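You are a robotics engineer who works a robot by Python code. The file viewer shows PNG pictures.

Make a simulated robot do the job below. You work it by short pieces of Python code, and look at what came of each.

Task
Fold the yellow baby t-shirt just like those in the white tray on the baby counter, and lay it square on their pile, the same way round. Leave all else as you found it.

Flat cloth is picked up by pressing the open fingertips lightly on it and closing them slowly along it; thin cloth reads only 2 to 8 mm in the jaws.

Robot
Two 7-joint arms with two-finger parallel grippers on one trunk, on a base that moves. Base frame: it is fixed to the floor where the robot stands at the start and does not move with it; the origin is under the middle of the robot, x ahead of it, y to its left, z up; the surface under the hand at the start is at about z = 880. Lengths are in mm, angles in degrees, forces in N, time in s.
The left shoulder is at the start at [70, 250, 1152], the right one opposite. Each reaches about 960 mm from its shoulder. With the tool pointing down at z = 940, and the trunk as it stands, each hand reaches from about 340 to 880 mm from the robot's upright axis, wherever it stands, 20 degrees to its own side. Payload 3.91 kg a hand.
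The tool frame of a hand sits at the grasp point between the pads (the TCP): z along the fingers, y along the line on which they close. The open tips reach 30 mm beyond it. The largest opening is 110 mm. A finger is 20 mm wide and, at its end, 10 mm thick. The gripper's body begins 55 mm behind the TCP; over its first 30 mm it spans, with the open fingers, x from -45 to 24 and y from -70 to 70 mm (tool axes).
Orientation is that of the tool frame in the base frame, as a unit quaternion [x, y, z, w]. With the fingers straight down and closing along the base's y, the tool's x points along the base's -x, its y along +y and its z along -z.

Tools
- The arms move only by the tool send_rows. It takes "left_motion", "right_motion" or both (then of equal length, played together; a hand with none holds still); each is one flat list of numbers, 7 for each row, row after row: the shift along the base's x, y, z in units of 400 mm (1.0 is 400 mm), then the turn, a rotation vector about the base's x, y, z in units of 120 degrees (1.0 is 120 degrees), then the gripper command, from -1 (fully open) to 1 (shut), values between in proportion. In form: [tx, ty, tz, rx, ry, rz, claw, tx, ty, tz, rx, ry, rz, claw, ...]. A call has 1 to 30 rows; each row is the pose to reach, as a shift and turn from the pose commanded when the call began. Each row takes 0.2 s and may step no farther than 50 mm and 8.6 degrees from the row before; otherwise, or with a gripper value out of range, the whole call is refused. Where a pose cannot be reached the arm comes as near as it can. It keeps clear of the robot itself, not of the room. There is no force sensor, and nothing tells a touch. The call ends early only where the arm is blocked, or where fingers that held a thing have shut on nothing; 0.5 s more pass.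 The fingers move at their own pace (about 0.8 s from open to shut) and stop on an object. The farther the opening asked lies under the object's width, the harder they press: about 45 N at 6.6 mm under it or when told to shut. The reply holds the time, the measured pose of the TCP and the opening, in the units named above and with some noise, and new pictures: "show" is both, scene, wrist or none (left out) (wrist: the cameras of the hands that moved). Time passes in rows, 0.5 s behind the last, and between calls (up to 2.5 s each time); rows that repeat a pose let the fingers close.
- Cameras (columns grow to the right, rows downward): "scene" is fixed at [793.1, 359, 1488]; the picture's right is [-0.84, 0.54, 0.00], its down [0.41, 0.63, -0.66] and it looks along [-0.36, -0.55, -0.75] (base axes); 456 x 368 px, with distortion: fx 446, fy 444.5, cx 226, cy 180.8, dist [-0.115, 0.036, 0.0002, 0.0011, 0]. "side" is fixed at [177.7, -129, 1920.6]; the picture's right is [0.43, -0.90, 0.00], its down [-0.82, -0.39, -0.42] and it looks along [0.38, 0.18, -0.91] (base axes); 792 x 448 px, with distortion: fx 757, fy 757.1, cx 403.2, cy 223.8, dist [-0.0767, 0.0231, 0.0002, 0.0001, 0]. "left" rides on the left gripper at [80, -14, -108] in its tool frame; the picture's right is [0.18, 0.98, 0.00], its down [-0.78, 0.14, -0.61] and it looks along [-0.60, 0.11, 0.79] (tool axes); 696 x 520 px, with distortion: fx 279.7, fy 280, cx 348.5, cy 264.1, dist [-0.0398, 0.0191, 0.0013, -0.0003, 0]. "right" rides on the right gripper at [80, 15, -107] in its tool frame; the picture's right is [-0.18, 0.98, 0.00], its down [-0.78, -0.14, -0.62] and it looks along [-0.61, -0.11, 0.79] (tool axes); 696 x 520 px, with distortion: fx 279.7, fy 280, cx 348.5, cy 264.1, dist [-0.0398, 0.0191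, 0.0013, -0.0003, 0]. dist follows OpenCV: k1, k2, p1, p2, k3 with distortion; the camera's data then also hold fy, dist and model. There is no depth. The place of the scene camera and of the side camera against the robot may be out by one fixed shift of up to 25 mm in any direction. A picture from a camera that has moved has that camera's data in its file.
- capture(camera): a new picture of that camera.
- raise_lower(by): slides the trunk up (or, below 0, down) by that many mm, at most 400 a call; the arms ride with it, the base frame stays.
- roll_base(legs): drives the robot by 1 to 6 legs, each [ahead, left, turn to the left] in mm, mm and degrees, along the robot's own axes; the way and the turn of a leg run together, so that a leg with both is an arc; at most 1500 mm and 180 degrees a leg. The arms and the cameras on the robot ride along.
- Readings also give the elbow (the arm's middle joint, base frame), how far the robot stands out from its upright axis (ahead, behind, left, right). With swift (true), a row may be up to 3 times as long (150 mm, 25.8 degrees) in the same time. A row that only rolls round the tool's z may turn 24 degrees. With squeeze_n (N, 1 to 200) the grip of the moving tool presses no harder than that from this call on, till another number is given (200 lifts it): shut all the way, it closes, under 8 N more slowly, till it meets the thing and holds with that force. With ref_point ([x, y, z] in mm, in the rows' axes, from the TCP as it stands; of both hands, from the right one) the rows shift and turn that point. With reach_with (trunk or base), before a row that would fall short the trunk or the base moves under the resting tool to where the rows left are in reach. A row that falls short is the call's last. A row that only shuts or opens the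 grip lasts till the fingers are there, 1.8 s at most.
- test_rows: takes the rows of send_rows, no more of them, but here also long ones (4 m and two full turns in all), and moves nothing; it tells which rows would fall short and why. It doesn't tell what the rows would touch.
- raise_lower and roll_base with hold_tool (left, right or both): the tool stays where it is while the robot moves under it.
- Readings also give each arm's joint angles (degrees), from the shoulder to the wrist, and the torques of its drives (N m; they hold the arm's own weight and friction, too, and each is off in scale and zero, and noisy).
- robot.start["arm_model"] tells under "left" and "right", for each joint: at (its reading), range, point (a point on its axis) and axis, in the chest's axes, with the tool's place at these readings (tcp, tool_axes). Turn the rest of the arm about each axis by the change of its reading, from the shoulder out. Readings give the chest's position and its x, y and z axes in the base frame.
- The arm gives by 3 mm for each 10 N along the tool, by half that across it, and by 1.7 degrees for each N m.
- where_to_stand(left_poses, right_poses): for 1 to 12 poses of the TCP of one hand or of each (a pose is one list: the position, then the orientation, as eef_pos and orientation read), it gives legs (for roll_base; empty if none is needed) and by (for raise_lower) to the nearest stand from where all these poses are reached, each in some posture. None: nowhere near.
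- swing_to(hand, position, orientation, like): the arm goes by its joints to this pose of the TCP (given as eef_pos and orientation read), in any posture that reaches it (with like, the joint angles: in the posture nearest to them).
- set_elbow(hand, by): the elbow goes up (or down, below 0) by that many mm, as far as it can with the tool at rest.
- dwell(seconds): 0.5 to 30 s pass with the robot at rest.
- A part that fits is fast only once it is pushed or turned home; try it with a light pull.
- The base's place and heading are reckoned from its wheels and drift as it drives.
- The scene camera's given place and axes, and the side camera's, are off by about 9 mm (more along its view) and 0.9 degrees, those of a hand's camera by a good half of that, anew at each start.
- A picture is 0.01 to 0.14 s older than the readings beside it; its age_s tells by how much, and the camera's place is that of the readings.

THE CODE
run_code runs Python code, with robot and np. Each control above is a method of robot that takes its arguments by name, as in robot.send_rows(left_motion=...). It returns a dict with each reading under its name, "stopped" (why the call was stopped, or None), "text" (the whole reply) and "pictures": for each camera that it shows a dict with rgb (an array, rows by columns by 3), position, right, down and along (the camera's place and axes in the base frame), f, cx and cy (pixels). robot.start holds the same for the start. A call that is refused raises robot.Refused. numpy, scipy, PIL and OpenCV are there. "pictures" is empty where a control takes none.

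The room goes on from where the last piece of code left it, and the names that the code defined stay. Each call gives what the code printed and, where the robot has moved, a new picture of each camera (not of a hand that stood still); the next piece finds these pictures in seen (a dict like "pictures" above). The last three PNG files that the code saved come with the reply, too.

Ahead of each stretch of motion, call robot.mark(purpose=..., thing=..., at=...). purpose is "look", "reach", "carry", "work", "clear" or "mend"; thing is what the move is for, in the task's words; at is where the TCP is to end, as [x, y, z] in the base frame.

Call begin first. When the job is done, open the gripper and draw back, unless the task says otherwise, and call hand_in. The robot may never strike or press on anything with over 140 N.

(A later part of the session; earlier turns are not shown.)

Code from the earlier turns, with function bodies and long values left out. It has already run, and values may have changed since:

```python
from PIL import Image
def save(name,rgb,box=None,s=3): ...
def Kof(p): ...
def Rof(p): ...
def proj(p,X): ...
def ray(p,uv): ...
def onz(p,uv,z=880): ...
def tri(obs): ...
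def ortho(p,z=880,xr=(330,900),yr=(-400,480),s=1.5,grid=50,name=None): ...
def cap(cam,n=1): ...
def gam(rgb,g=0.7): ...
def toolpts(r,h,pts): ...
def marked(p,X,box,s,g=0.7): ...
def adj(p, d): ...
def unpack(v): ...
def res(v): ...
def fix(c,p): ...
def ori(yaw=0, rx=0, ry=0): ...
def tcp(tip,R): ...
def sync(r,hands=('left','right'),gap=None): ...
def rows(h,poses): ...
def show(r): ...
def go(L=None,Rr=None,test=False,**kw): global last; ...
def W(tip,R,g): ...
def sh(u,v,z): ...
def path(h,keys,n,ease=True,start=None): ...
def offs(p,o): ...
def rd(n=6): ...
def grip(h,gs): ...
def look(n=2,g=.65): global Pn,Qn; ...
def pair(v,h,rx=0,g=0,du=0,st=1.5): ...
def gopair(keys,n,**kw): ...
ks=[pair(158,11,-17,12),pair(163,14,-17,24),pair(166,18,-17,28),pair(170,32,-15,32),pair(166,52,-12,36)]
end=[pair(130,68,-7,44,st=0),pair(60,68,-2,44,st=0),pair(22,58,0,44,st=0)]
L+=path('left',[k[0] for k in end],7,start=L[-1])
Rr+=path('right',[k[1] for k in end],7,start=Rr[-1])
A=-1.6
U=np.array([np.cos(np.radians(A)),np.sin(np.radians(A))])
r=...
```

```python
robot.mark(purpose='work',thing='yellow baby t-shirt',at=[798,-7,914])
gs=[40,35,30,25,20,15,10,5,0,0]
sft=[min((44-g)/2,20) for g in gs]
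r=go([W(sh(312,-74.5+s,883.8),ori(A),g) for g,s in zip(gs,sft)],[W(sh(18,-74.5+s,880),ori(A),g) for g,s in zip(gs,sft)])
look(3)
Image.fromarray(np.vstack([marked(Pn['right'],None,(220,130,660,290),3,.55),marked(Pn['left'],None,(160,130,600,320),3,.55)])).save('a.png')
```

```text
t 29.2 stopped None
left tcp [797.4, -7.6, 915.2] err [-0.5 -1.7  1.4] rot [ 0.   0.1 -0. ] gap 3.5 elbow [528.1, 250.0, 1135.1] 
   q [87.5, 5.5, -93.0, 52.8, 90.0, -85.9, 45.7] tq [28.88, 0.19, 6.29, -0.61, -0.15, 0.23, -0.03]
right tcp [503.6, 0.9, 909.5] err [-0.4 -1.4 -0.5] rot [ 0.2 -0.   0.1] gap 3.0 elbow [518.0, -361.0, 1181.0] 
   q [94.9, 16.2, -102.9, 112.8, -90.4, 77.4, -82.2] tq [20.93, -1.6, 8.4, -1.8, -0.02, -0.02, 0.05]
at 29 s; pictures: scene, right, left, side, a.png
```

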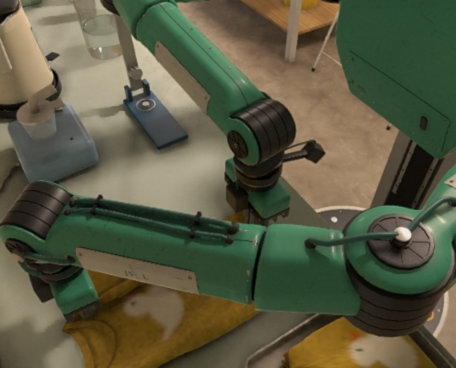

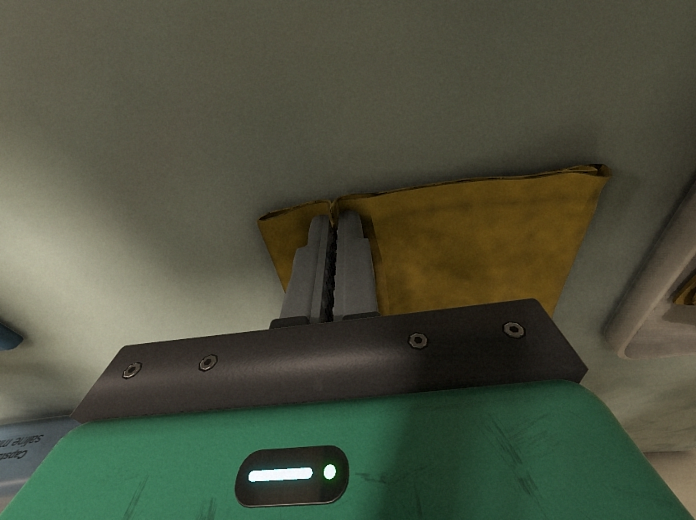

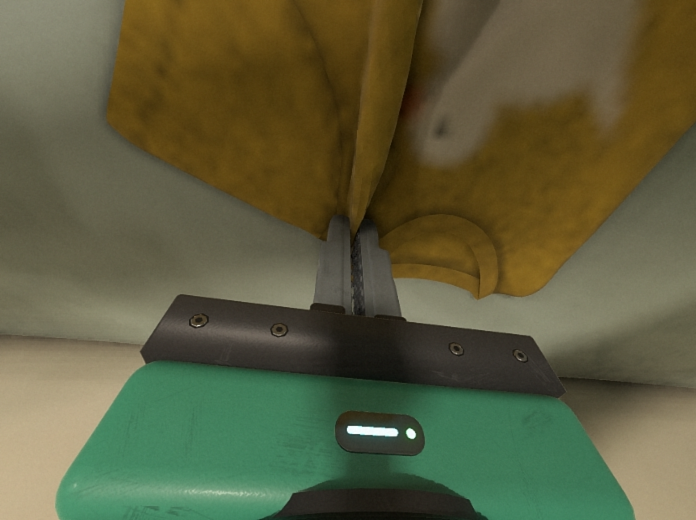

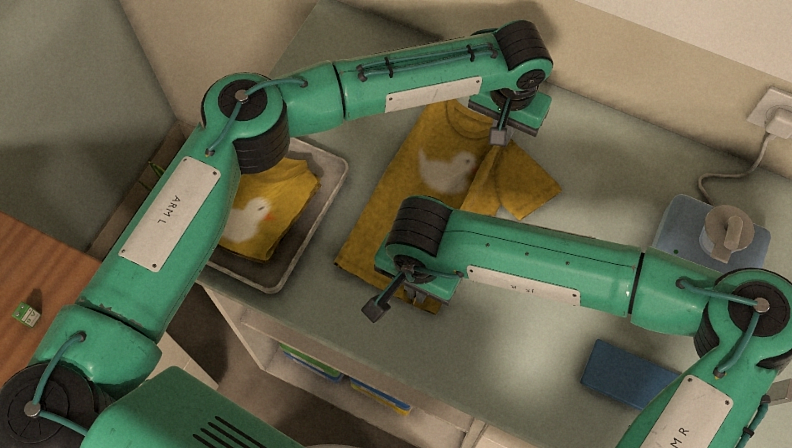

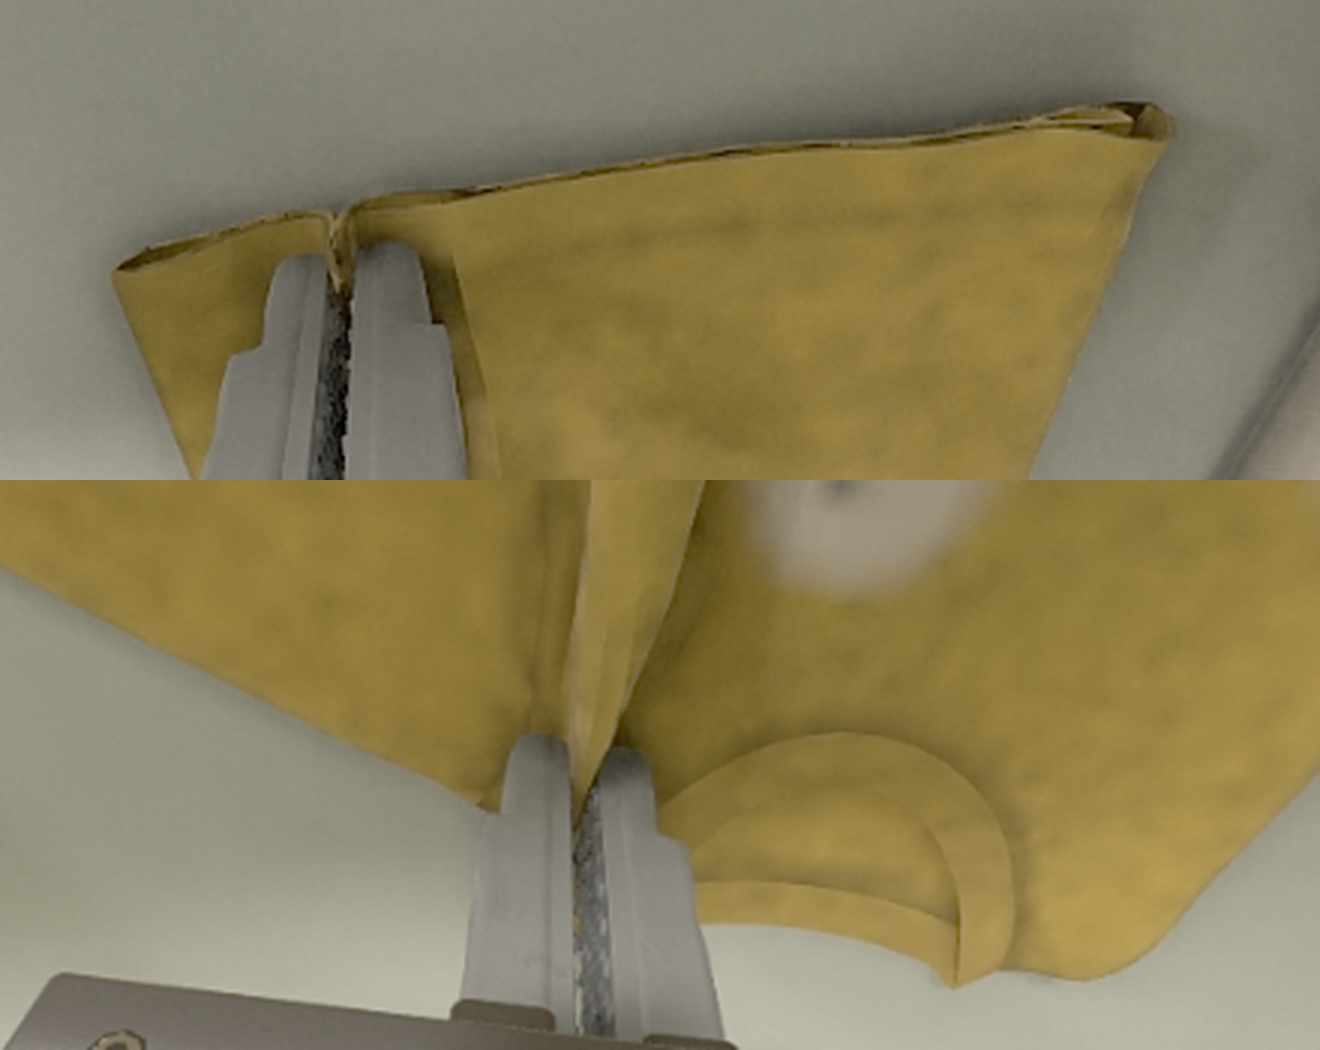

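```python
ZL,ZR=885.3,881.7
def pair(v,h,rx=0,g=0,du=0,st=1.5):
    return W(sh(312+du+st,v,ZL+h),ori(A,rx),g),W(sh(18+du-st,v,ZR+h),ori(A,rx),g)
keys=[pair(-49,22,4),pair(-34,60,13),pair(-10,93,22),pair(22,117,28),pair(60,131,30)]
L=path('left',[k[0] for k in keys],15); Rr=path('right',[k[1] for k in keys],15)
print('wrist top z',max((p-R.apply([0,0,190]))[2] for p,R,g in L),'blocked at',1043.9+190)
go(L,Rr,test=True)
robot.mark(purpose='work',thing='yellow baby t-shirt',at=L[-1][0].round().tolist())
r=go(L,Rr)
look(3)
save('a.png',Qn['left']['rgb'],(100,0,520,300),3.2)
save('b.png',Qn['right']['rgb'],(100,100,450,340),4)
save('c.png',Qn['side']['rgb'],(300,30,560,340),3.5)
```

```text
wrist top z 1206.8255888325766 blocked at 1233.9
every row is in reach
t 32.7 stopped None
left tcp [801.9, 92.5, 1042.1] err [-0.7 -1.  -0.2] rot [ 0.3 -0.1  0.1] gap 3.5 elbow [521.9, 245.9, 1223.2] 
   q [101.0, 4.9, -103.5, 52.0, 84.3, -108.1, 41.0] tq [32.61, 0.85, 6.34, -2.35, -0.29, -0.08, 0.06]
right tcp [505.6, 100.7, 1037.0] err [-0.1 -1.1 -1.7] rot [ 0.3 -0.  -0.2] gap 3.0 elbow [516.9, -365.1, 1187.1] 
   q [95.1, 16.8, -87.1, 112.2, -87.5, 62.2, -81.8] tq [22.75, -0.99, 10.06, -1.48, 0.02, -0.59, 0.15]
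at 34 s; pictures: scene, right, left, side, a.png, b.png, c.png
```

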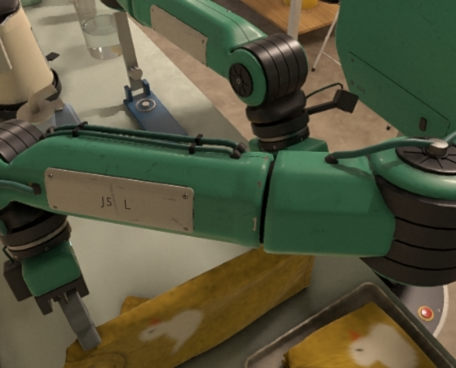

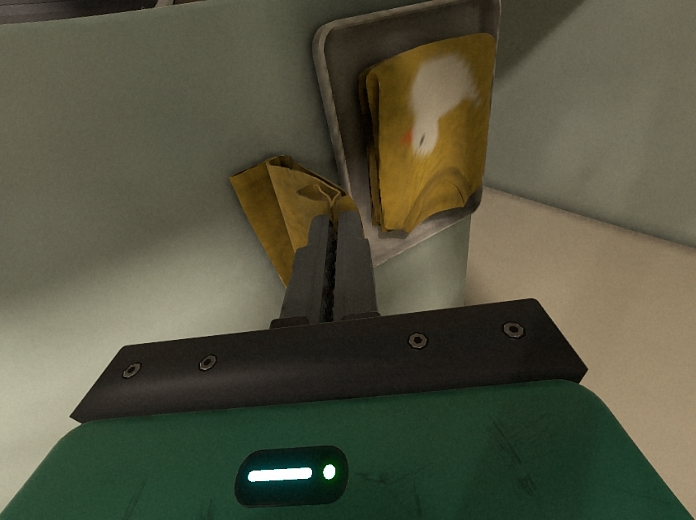

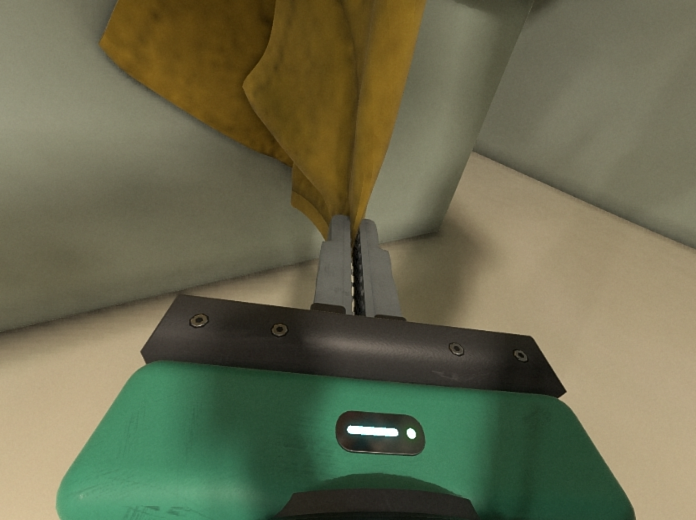

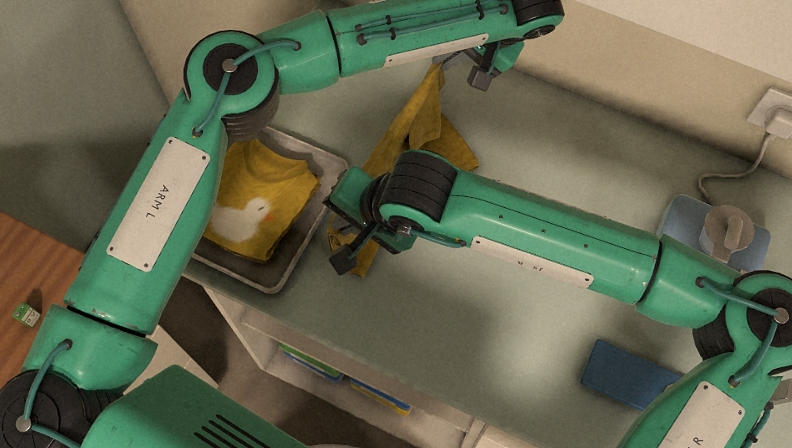

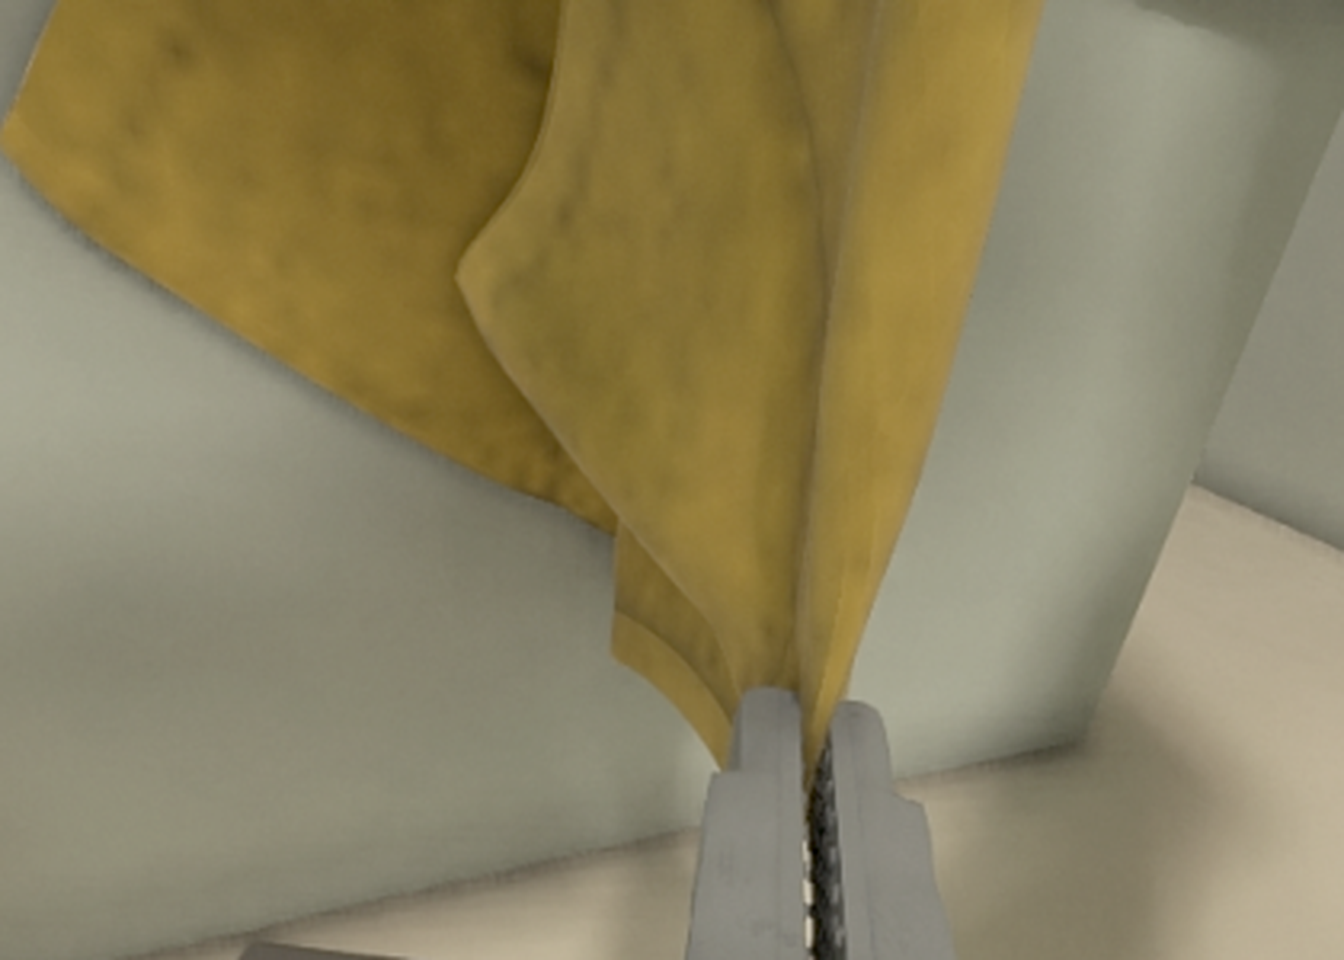

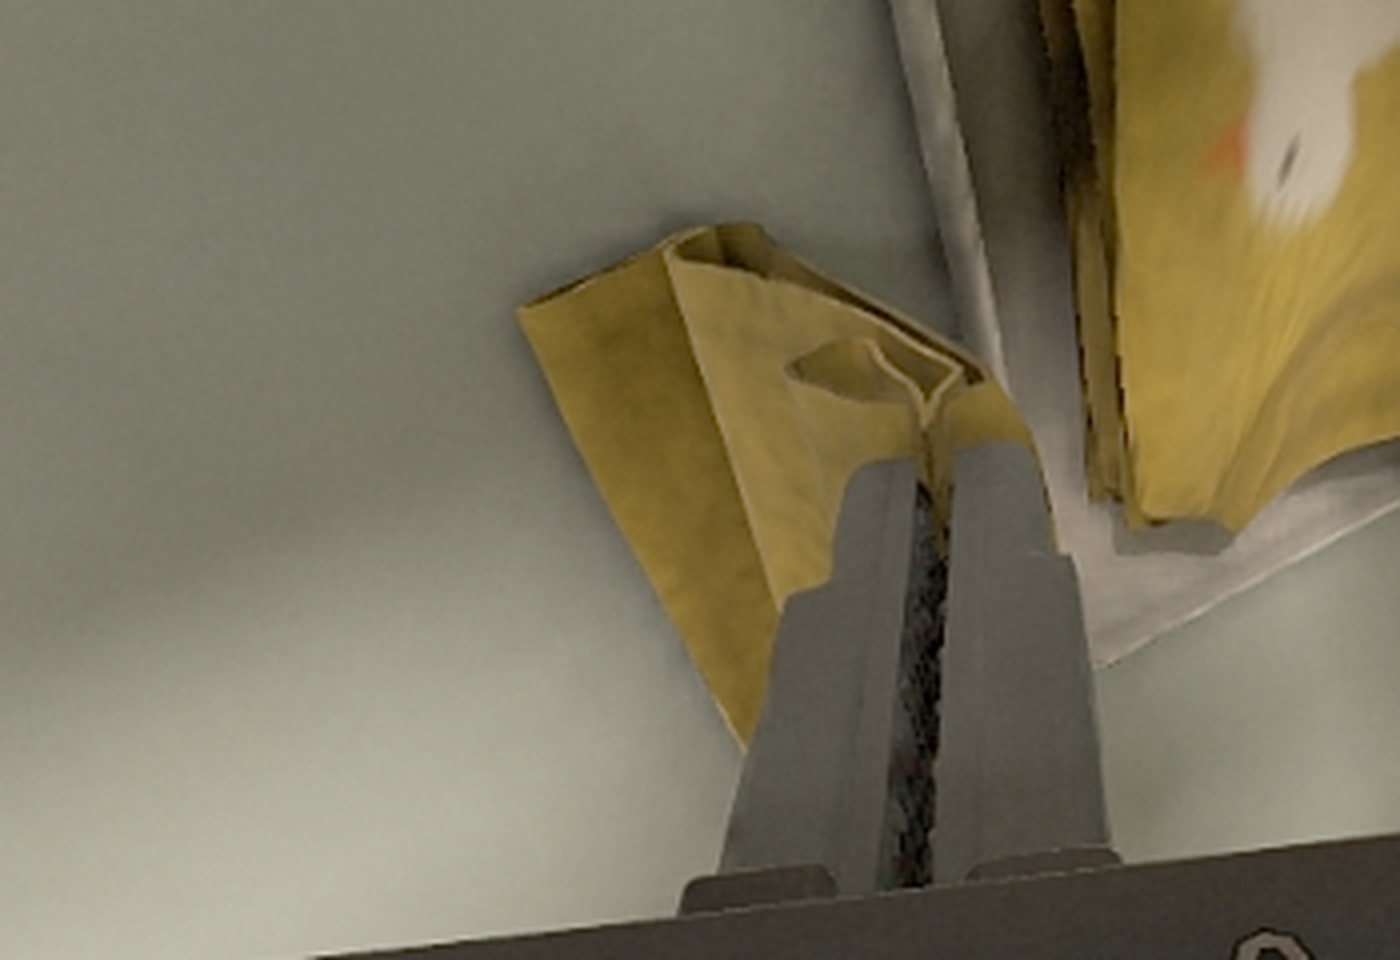

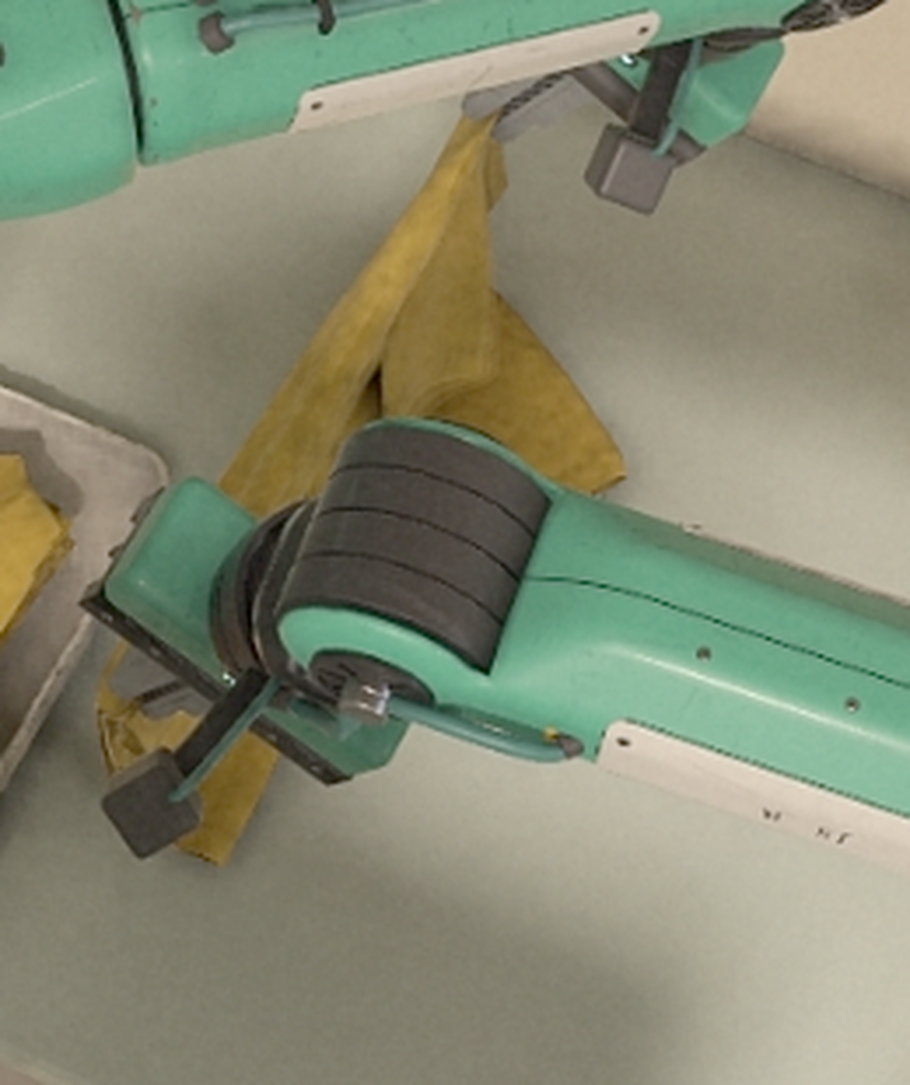

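```python
print('R tip',tri([(Qn['left'],(242.3,85.4)),(Qn['side'],(441.5,136.6))]),onz(Qn['left'],[(242.3,85.4)],885))
print('L tip',tri([(Qn['left'],(100,41)),(Qn['side'],(478.3,165.8))]))
print('flap corner',onz(Qn['right'],[(100+517/4-.5,100+308/4-.5),(100+735/4,100+224/4)],881))
print('collar',tri([(Qn['left'],(100+612/3.2,656/3.2)),(Qn['side'],(300+506/3.5,30+182/3.5))]))
print(toolpts(r,'left',[0,0,30]),toolpts(r,'right',[0,0,30]))
save('a.png',Qn['side']['rgb'],(380,50,500,180),9)
save('b.png',Qn['scene']['rgb'],(50,240,330,368),5)
```

```text
R tip (array([747.6,  75.8, 904.6]), [2.4, 2.4]) [[750.5  82.9 885. ]]
L tip (array([736. ,   5.2, 881.8]), [1.0, 1.0])
flap corner [[493.9  84.4 881. ]
 [493.8 134.6 881. ]]
collar (array([827.7, 105.5, 928.8]), [0.9, 0.9])
[ 801.9  107.6 1016.2] [ 505.7  115.8 1011.1]
at 34 s; pictures: a.png, b.png
```

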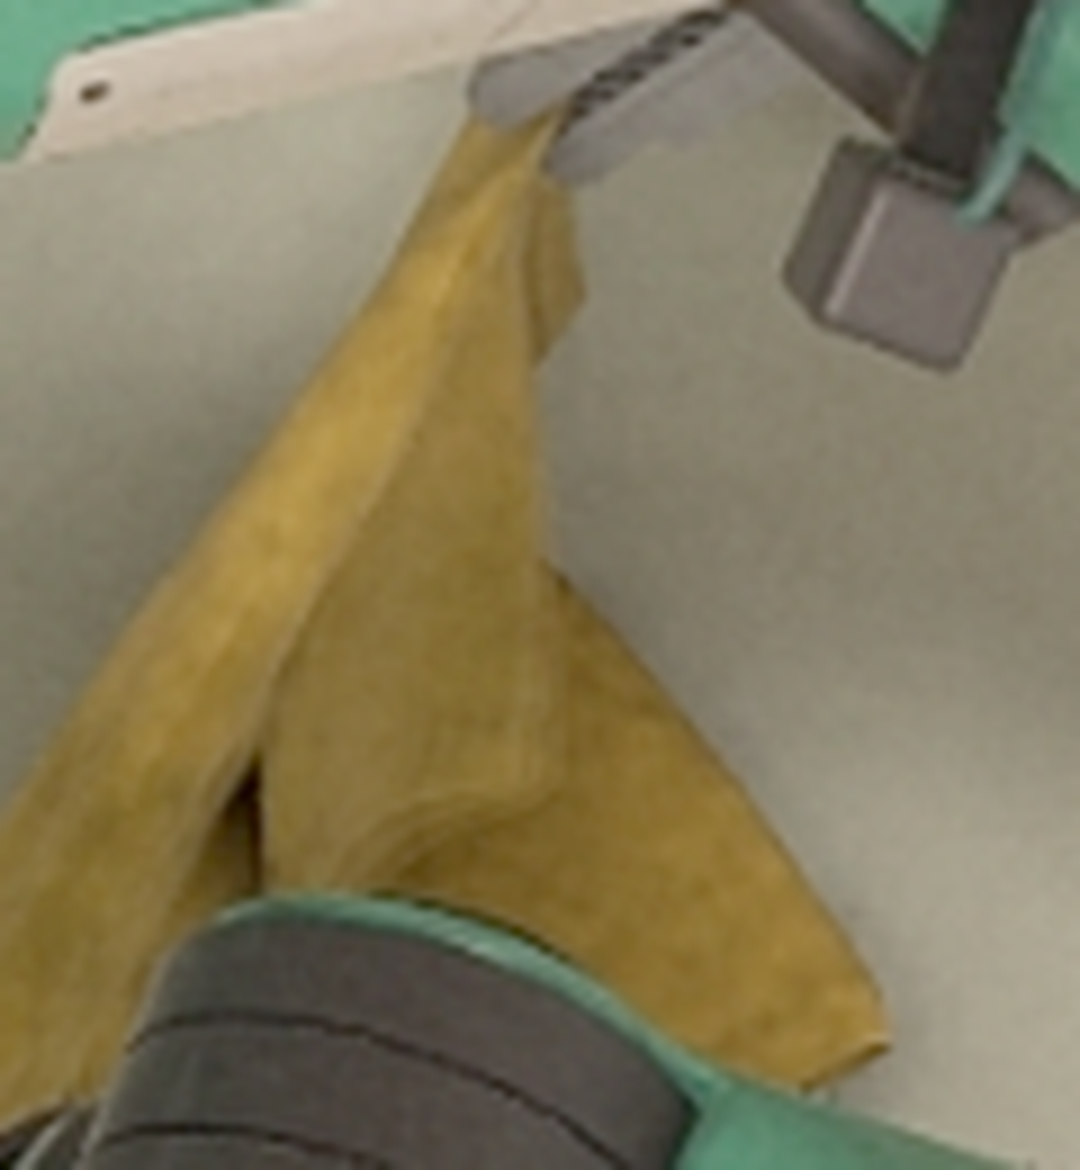

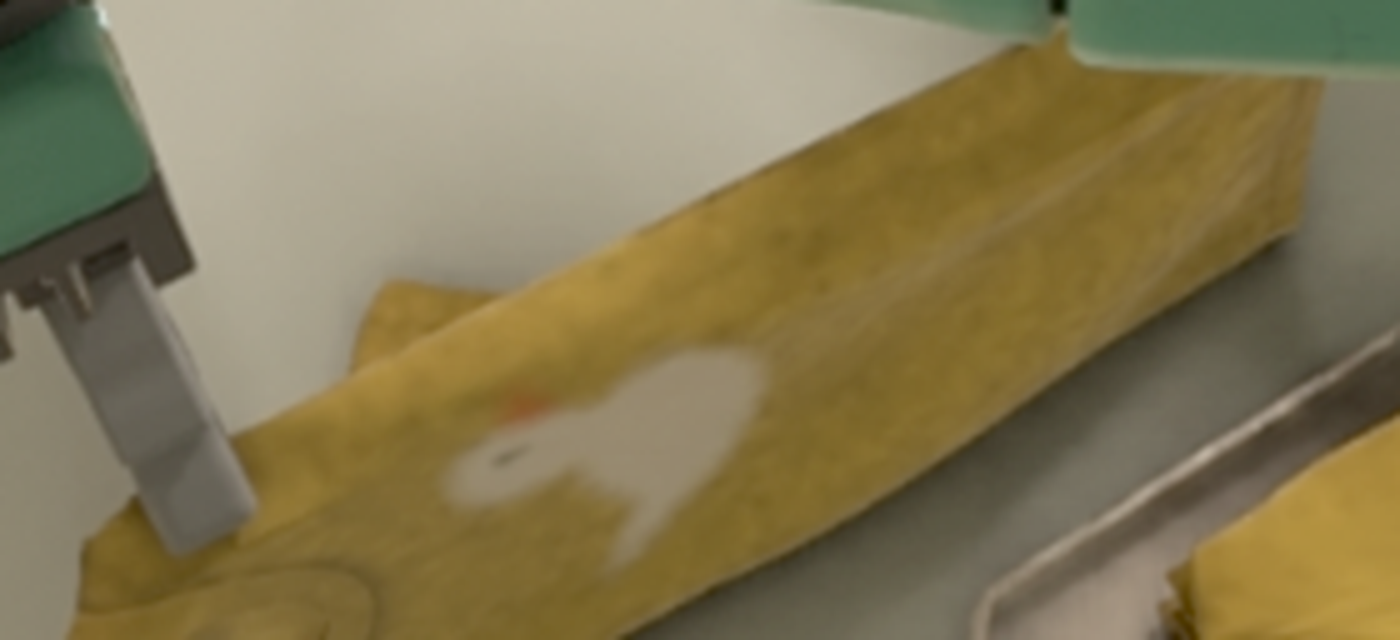

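```python
keys=[pair(68,145,31)]
robot.mark(purpose='work',thing='yellow baby t-shirt',at=keys[0][0][0].round().tolist())
print((keys[0][0][0]-keys[0][0][1].apply([0,0,190])))
r=gopair(keys,3)
look(3)
save('a.png',Qn['left']['rgb'],(100,0,520,300),3.2)
save('b.png',Qn['right']['rgb'],(200,120,400,300),6)
save('c.png',Qn['side']['rgb'],(380,50,500,180),9)
```

```text
[ 802.8    3.2 1218.9]
t 35.2 stopped None
left tcp [802.1, 100.3, 1056.0] err [-0.7 -0.8 -0. ] rot [ 0.1 -0.   0.2] gap 3.5 elbow [520.9, 249.9, 1230.0] 
   q [102.0, 5.3, -103.4, 52.0, 84.0, -109.3, 40.0] tq [32.48, -0.1, 6.77, -2.62, -0.27, -0.02, -0.04]
right tcp [506.0, 108.4, 1050.3] err [ 0.1 -1.  -2.1] rot [0.2 0.1 0.1] gap 3.0 elbow [517.8, -360.0, 1190.9] 
   q [95.5, 16.0, -85.8, 111.3, -86.6, 62.3, -81.9] tq [22.9, -0.67, 10.5, -1.26, 0.22, -0.6, 0.0]
at 36 s; pictures: scene, right, left, side, a.png, b.png, c.png
```

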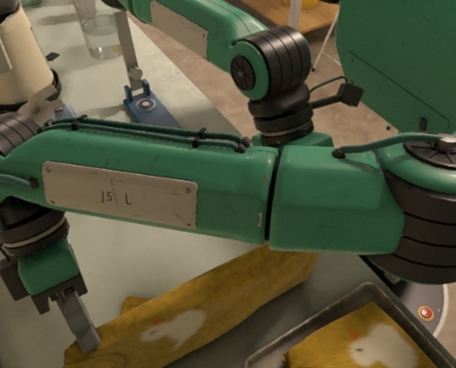

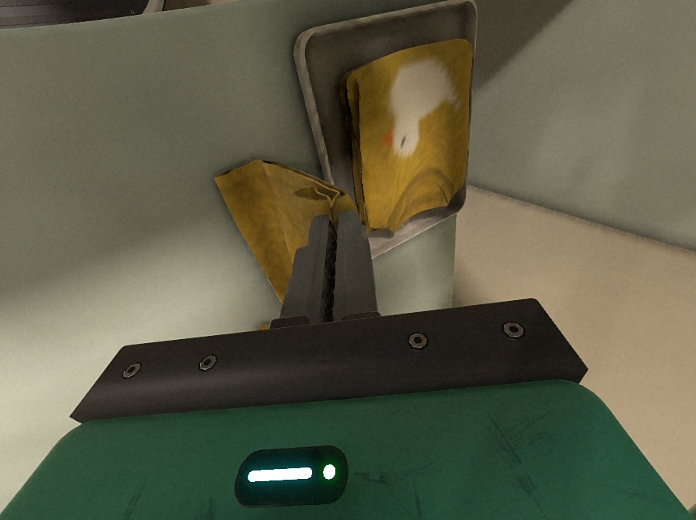

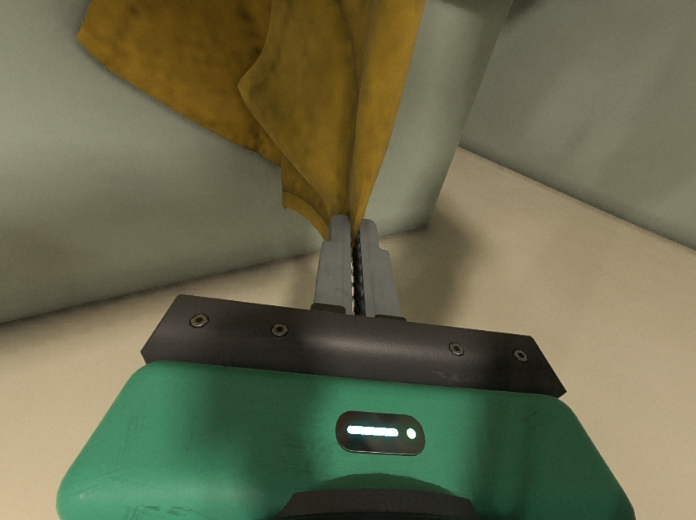

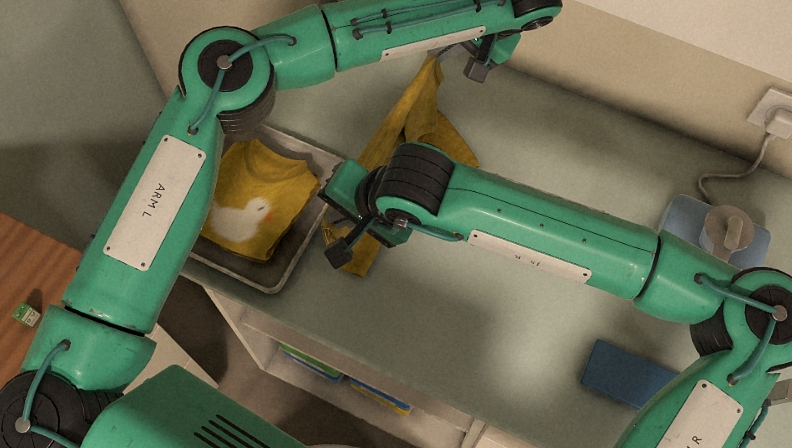

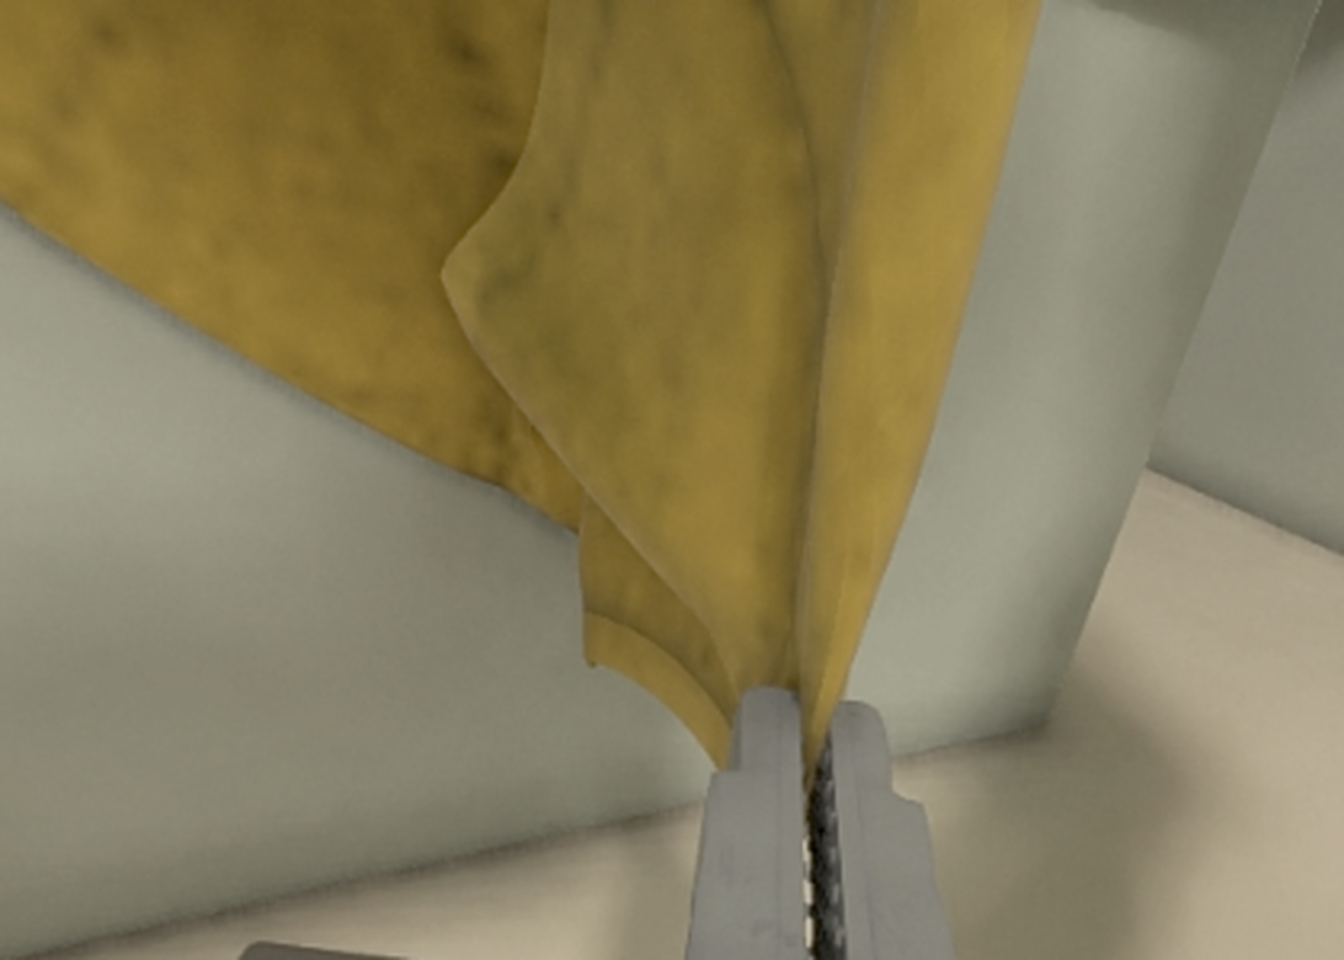

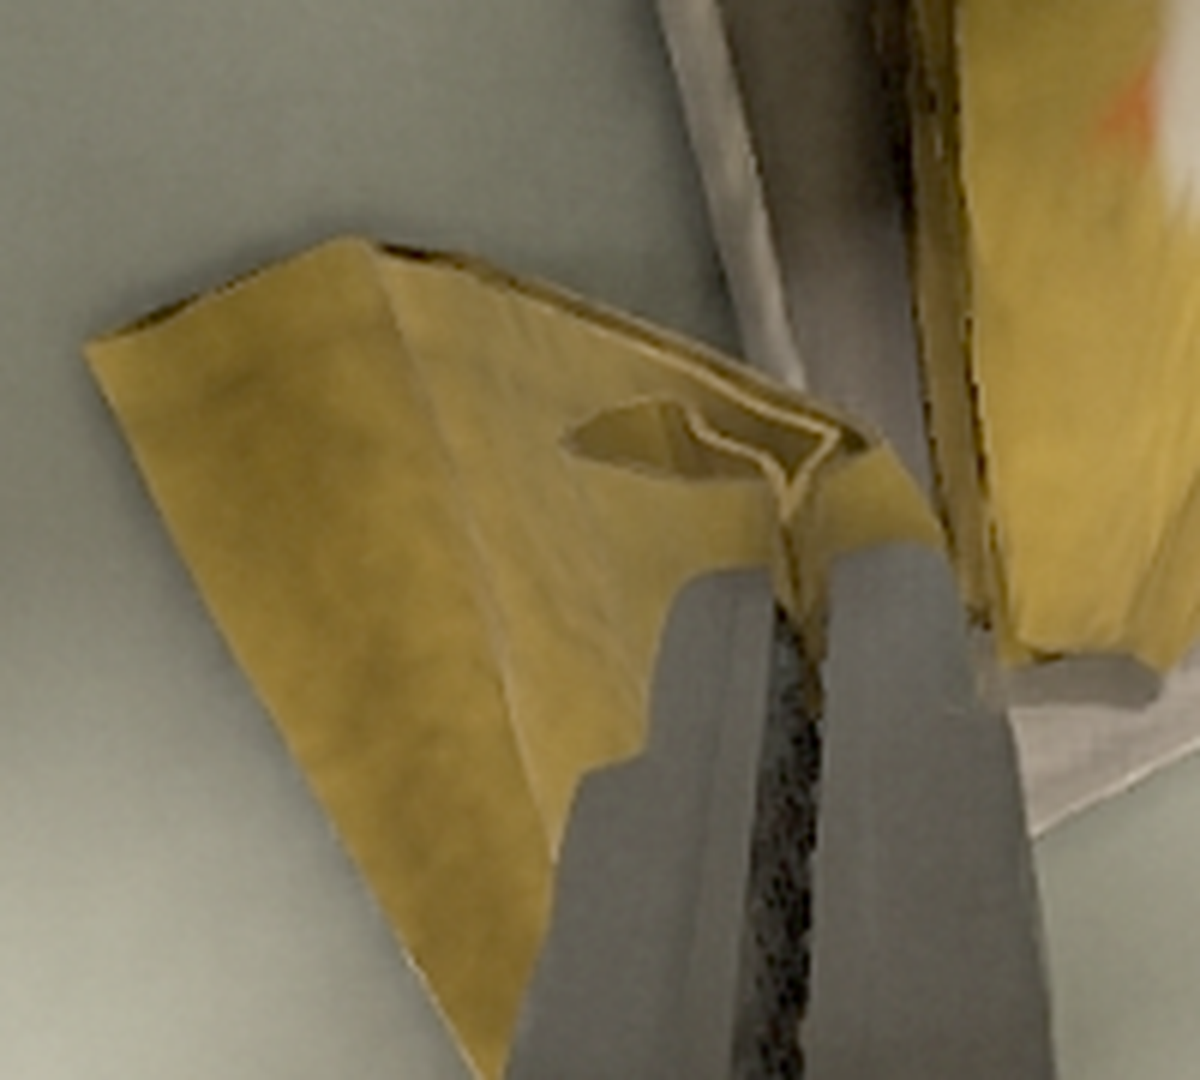

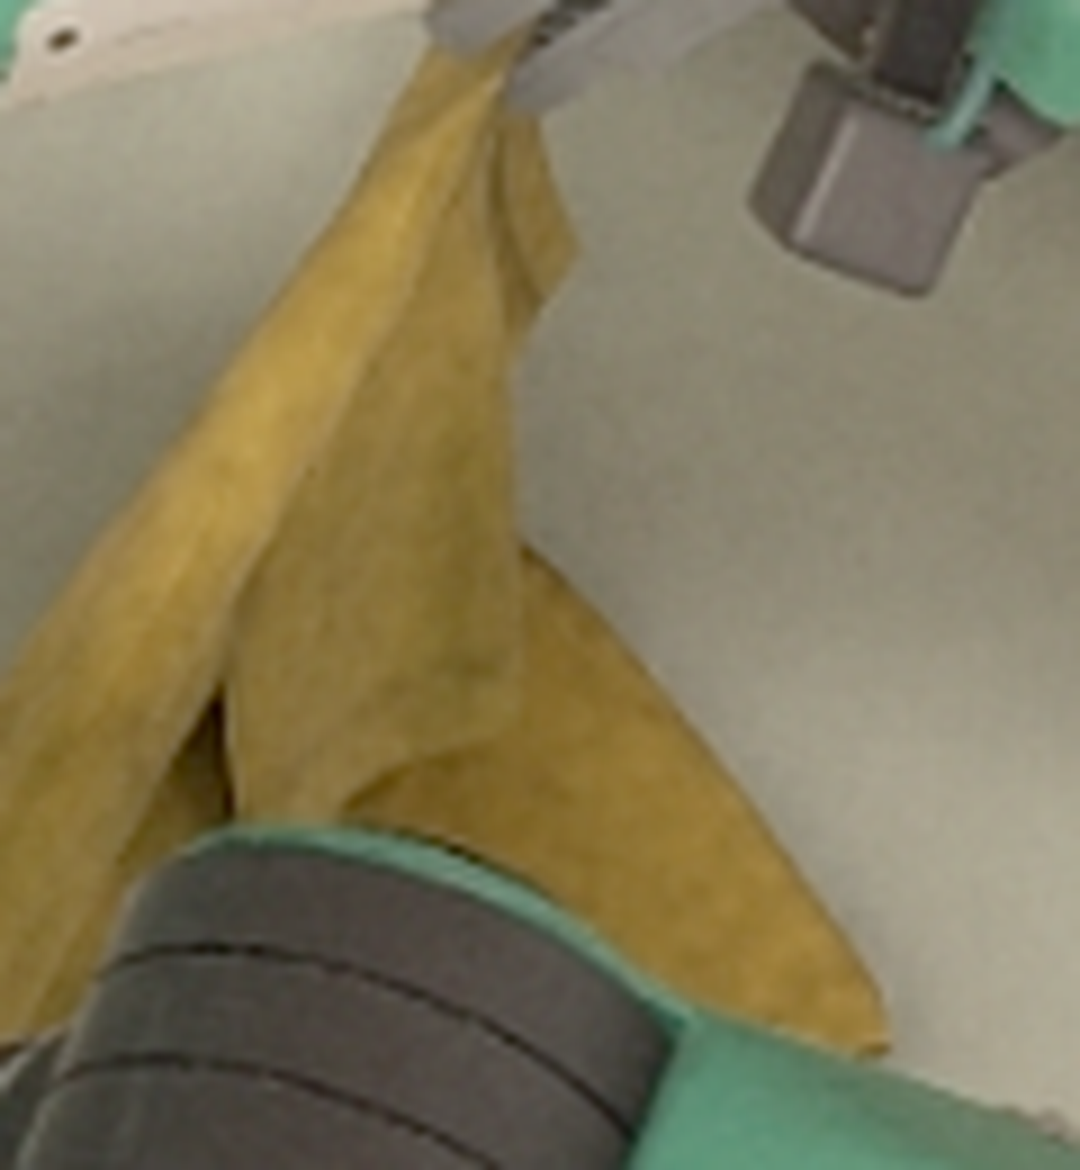

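```python
keys=[pair(92,142,30),pair(97,131,23),pair(92,121,17)]
L=path('left',[k[0] for k in keys],7); Rr=path('right',[k[1] for k in keys],7)
print([round((p-R.apply([0,0,190]))[2]) for p,R,g in L])
robot.mark(purpose='work',thing='yellow baby t-shirt',at=L[-1][0].round().tolist())
r=go(L,Rr)
look(3)
save('a.png',Qn['left']['rgb'],(60,0,480,300),3.2)
save('b.png',Qn['right']['rgb'],(200,120,400,300),6)
save('c.png',Qn['side']['rgb'],(370,40,500,180),8)
```

```text
[1219, 1218, 1219, 1219, 1219, 1218, 1217]
t 38.1 stopped None
left tcp [802.5, 130.4, 1035.3] err [-0.9 -1.3  0.3] rot [ 0.1 -0.   0.2] gap 3.5 elbow [515.0, 315.3, 1217.0] 
   q [99.9, 14.8, -98.4, 59.1, 88.5, -101.5, 40.9] tq [31.22, -0.28, 8.24, -2.07, -0.11, 0.18, 0.09]
right tcp [506.6, 138.7, 1029.5] err [ 0.  -1.3 -1.9] rot [ 0.2 -0.1  0.1] gap 3.0 elbow [525.1, -288.1, 1216.1] 
   q [99.2, 5.7, -89.8, 102.4, -83.4, 72.0, -81.3] tq [23.66, 0.62, 10.92, -2.16, 0.14, -0.19, 0.06]
at 38 s; pictures: scene, right, left, side, a.png, b.png, c.png
```

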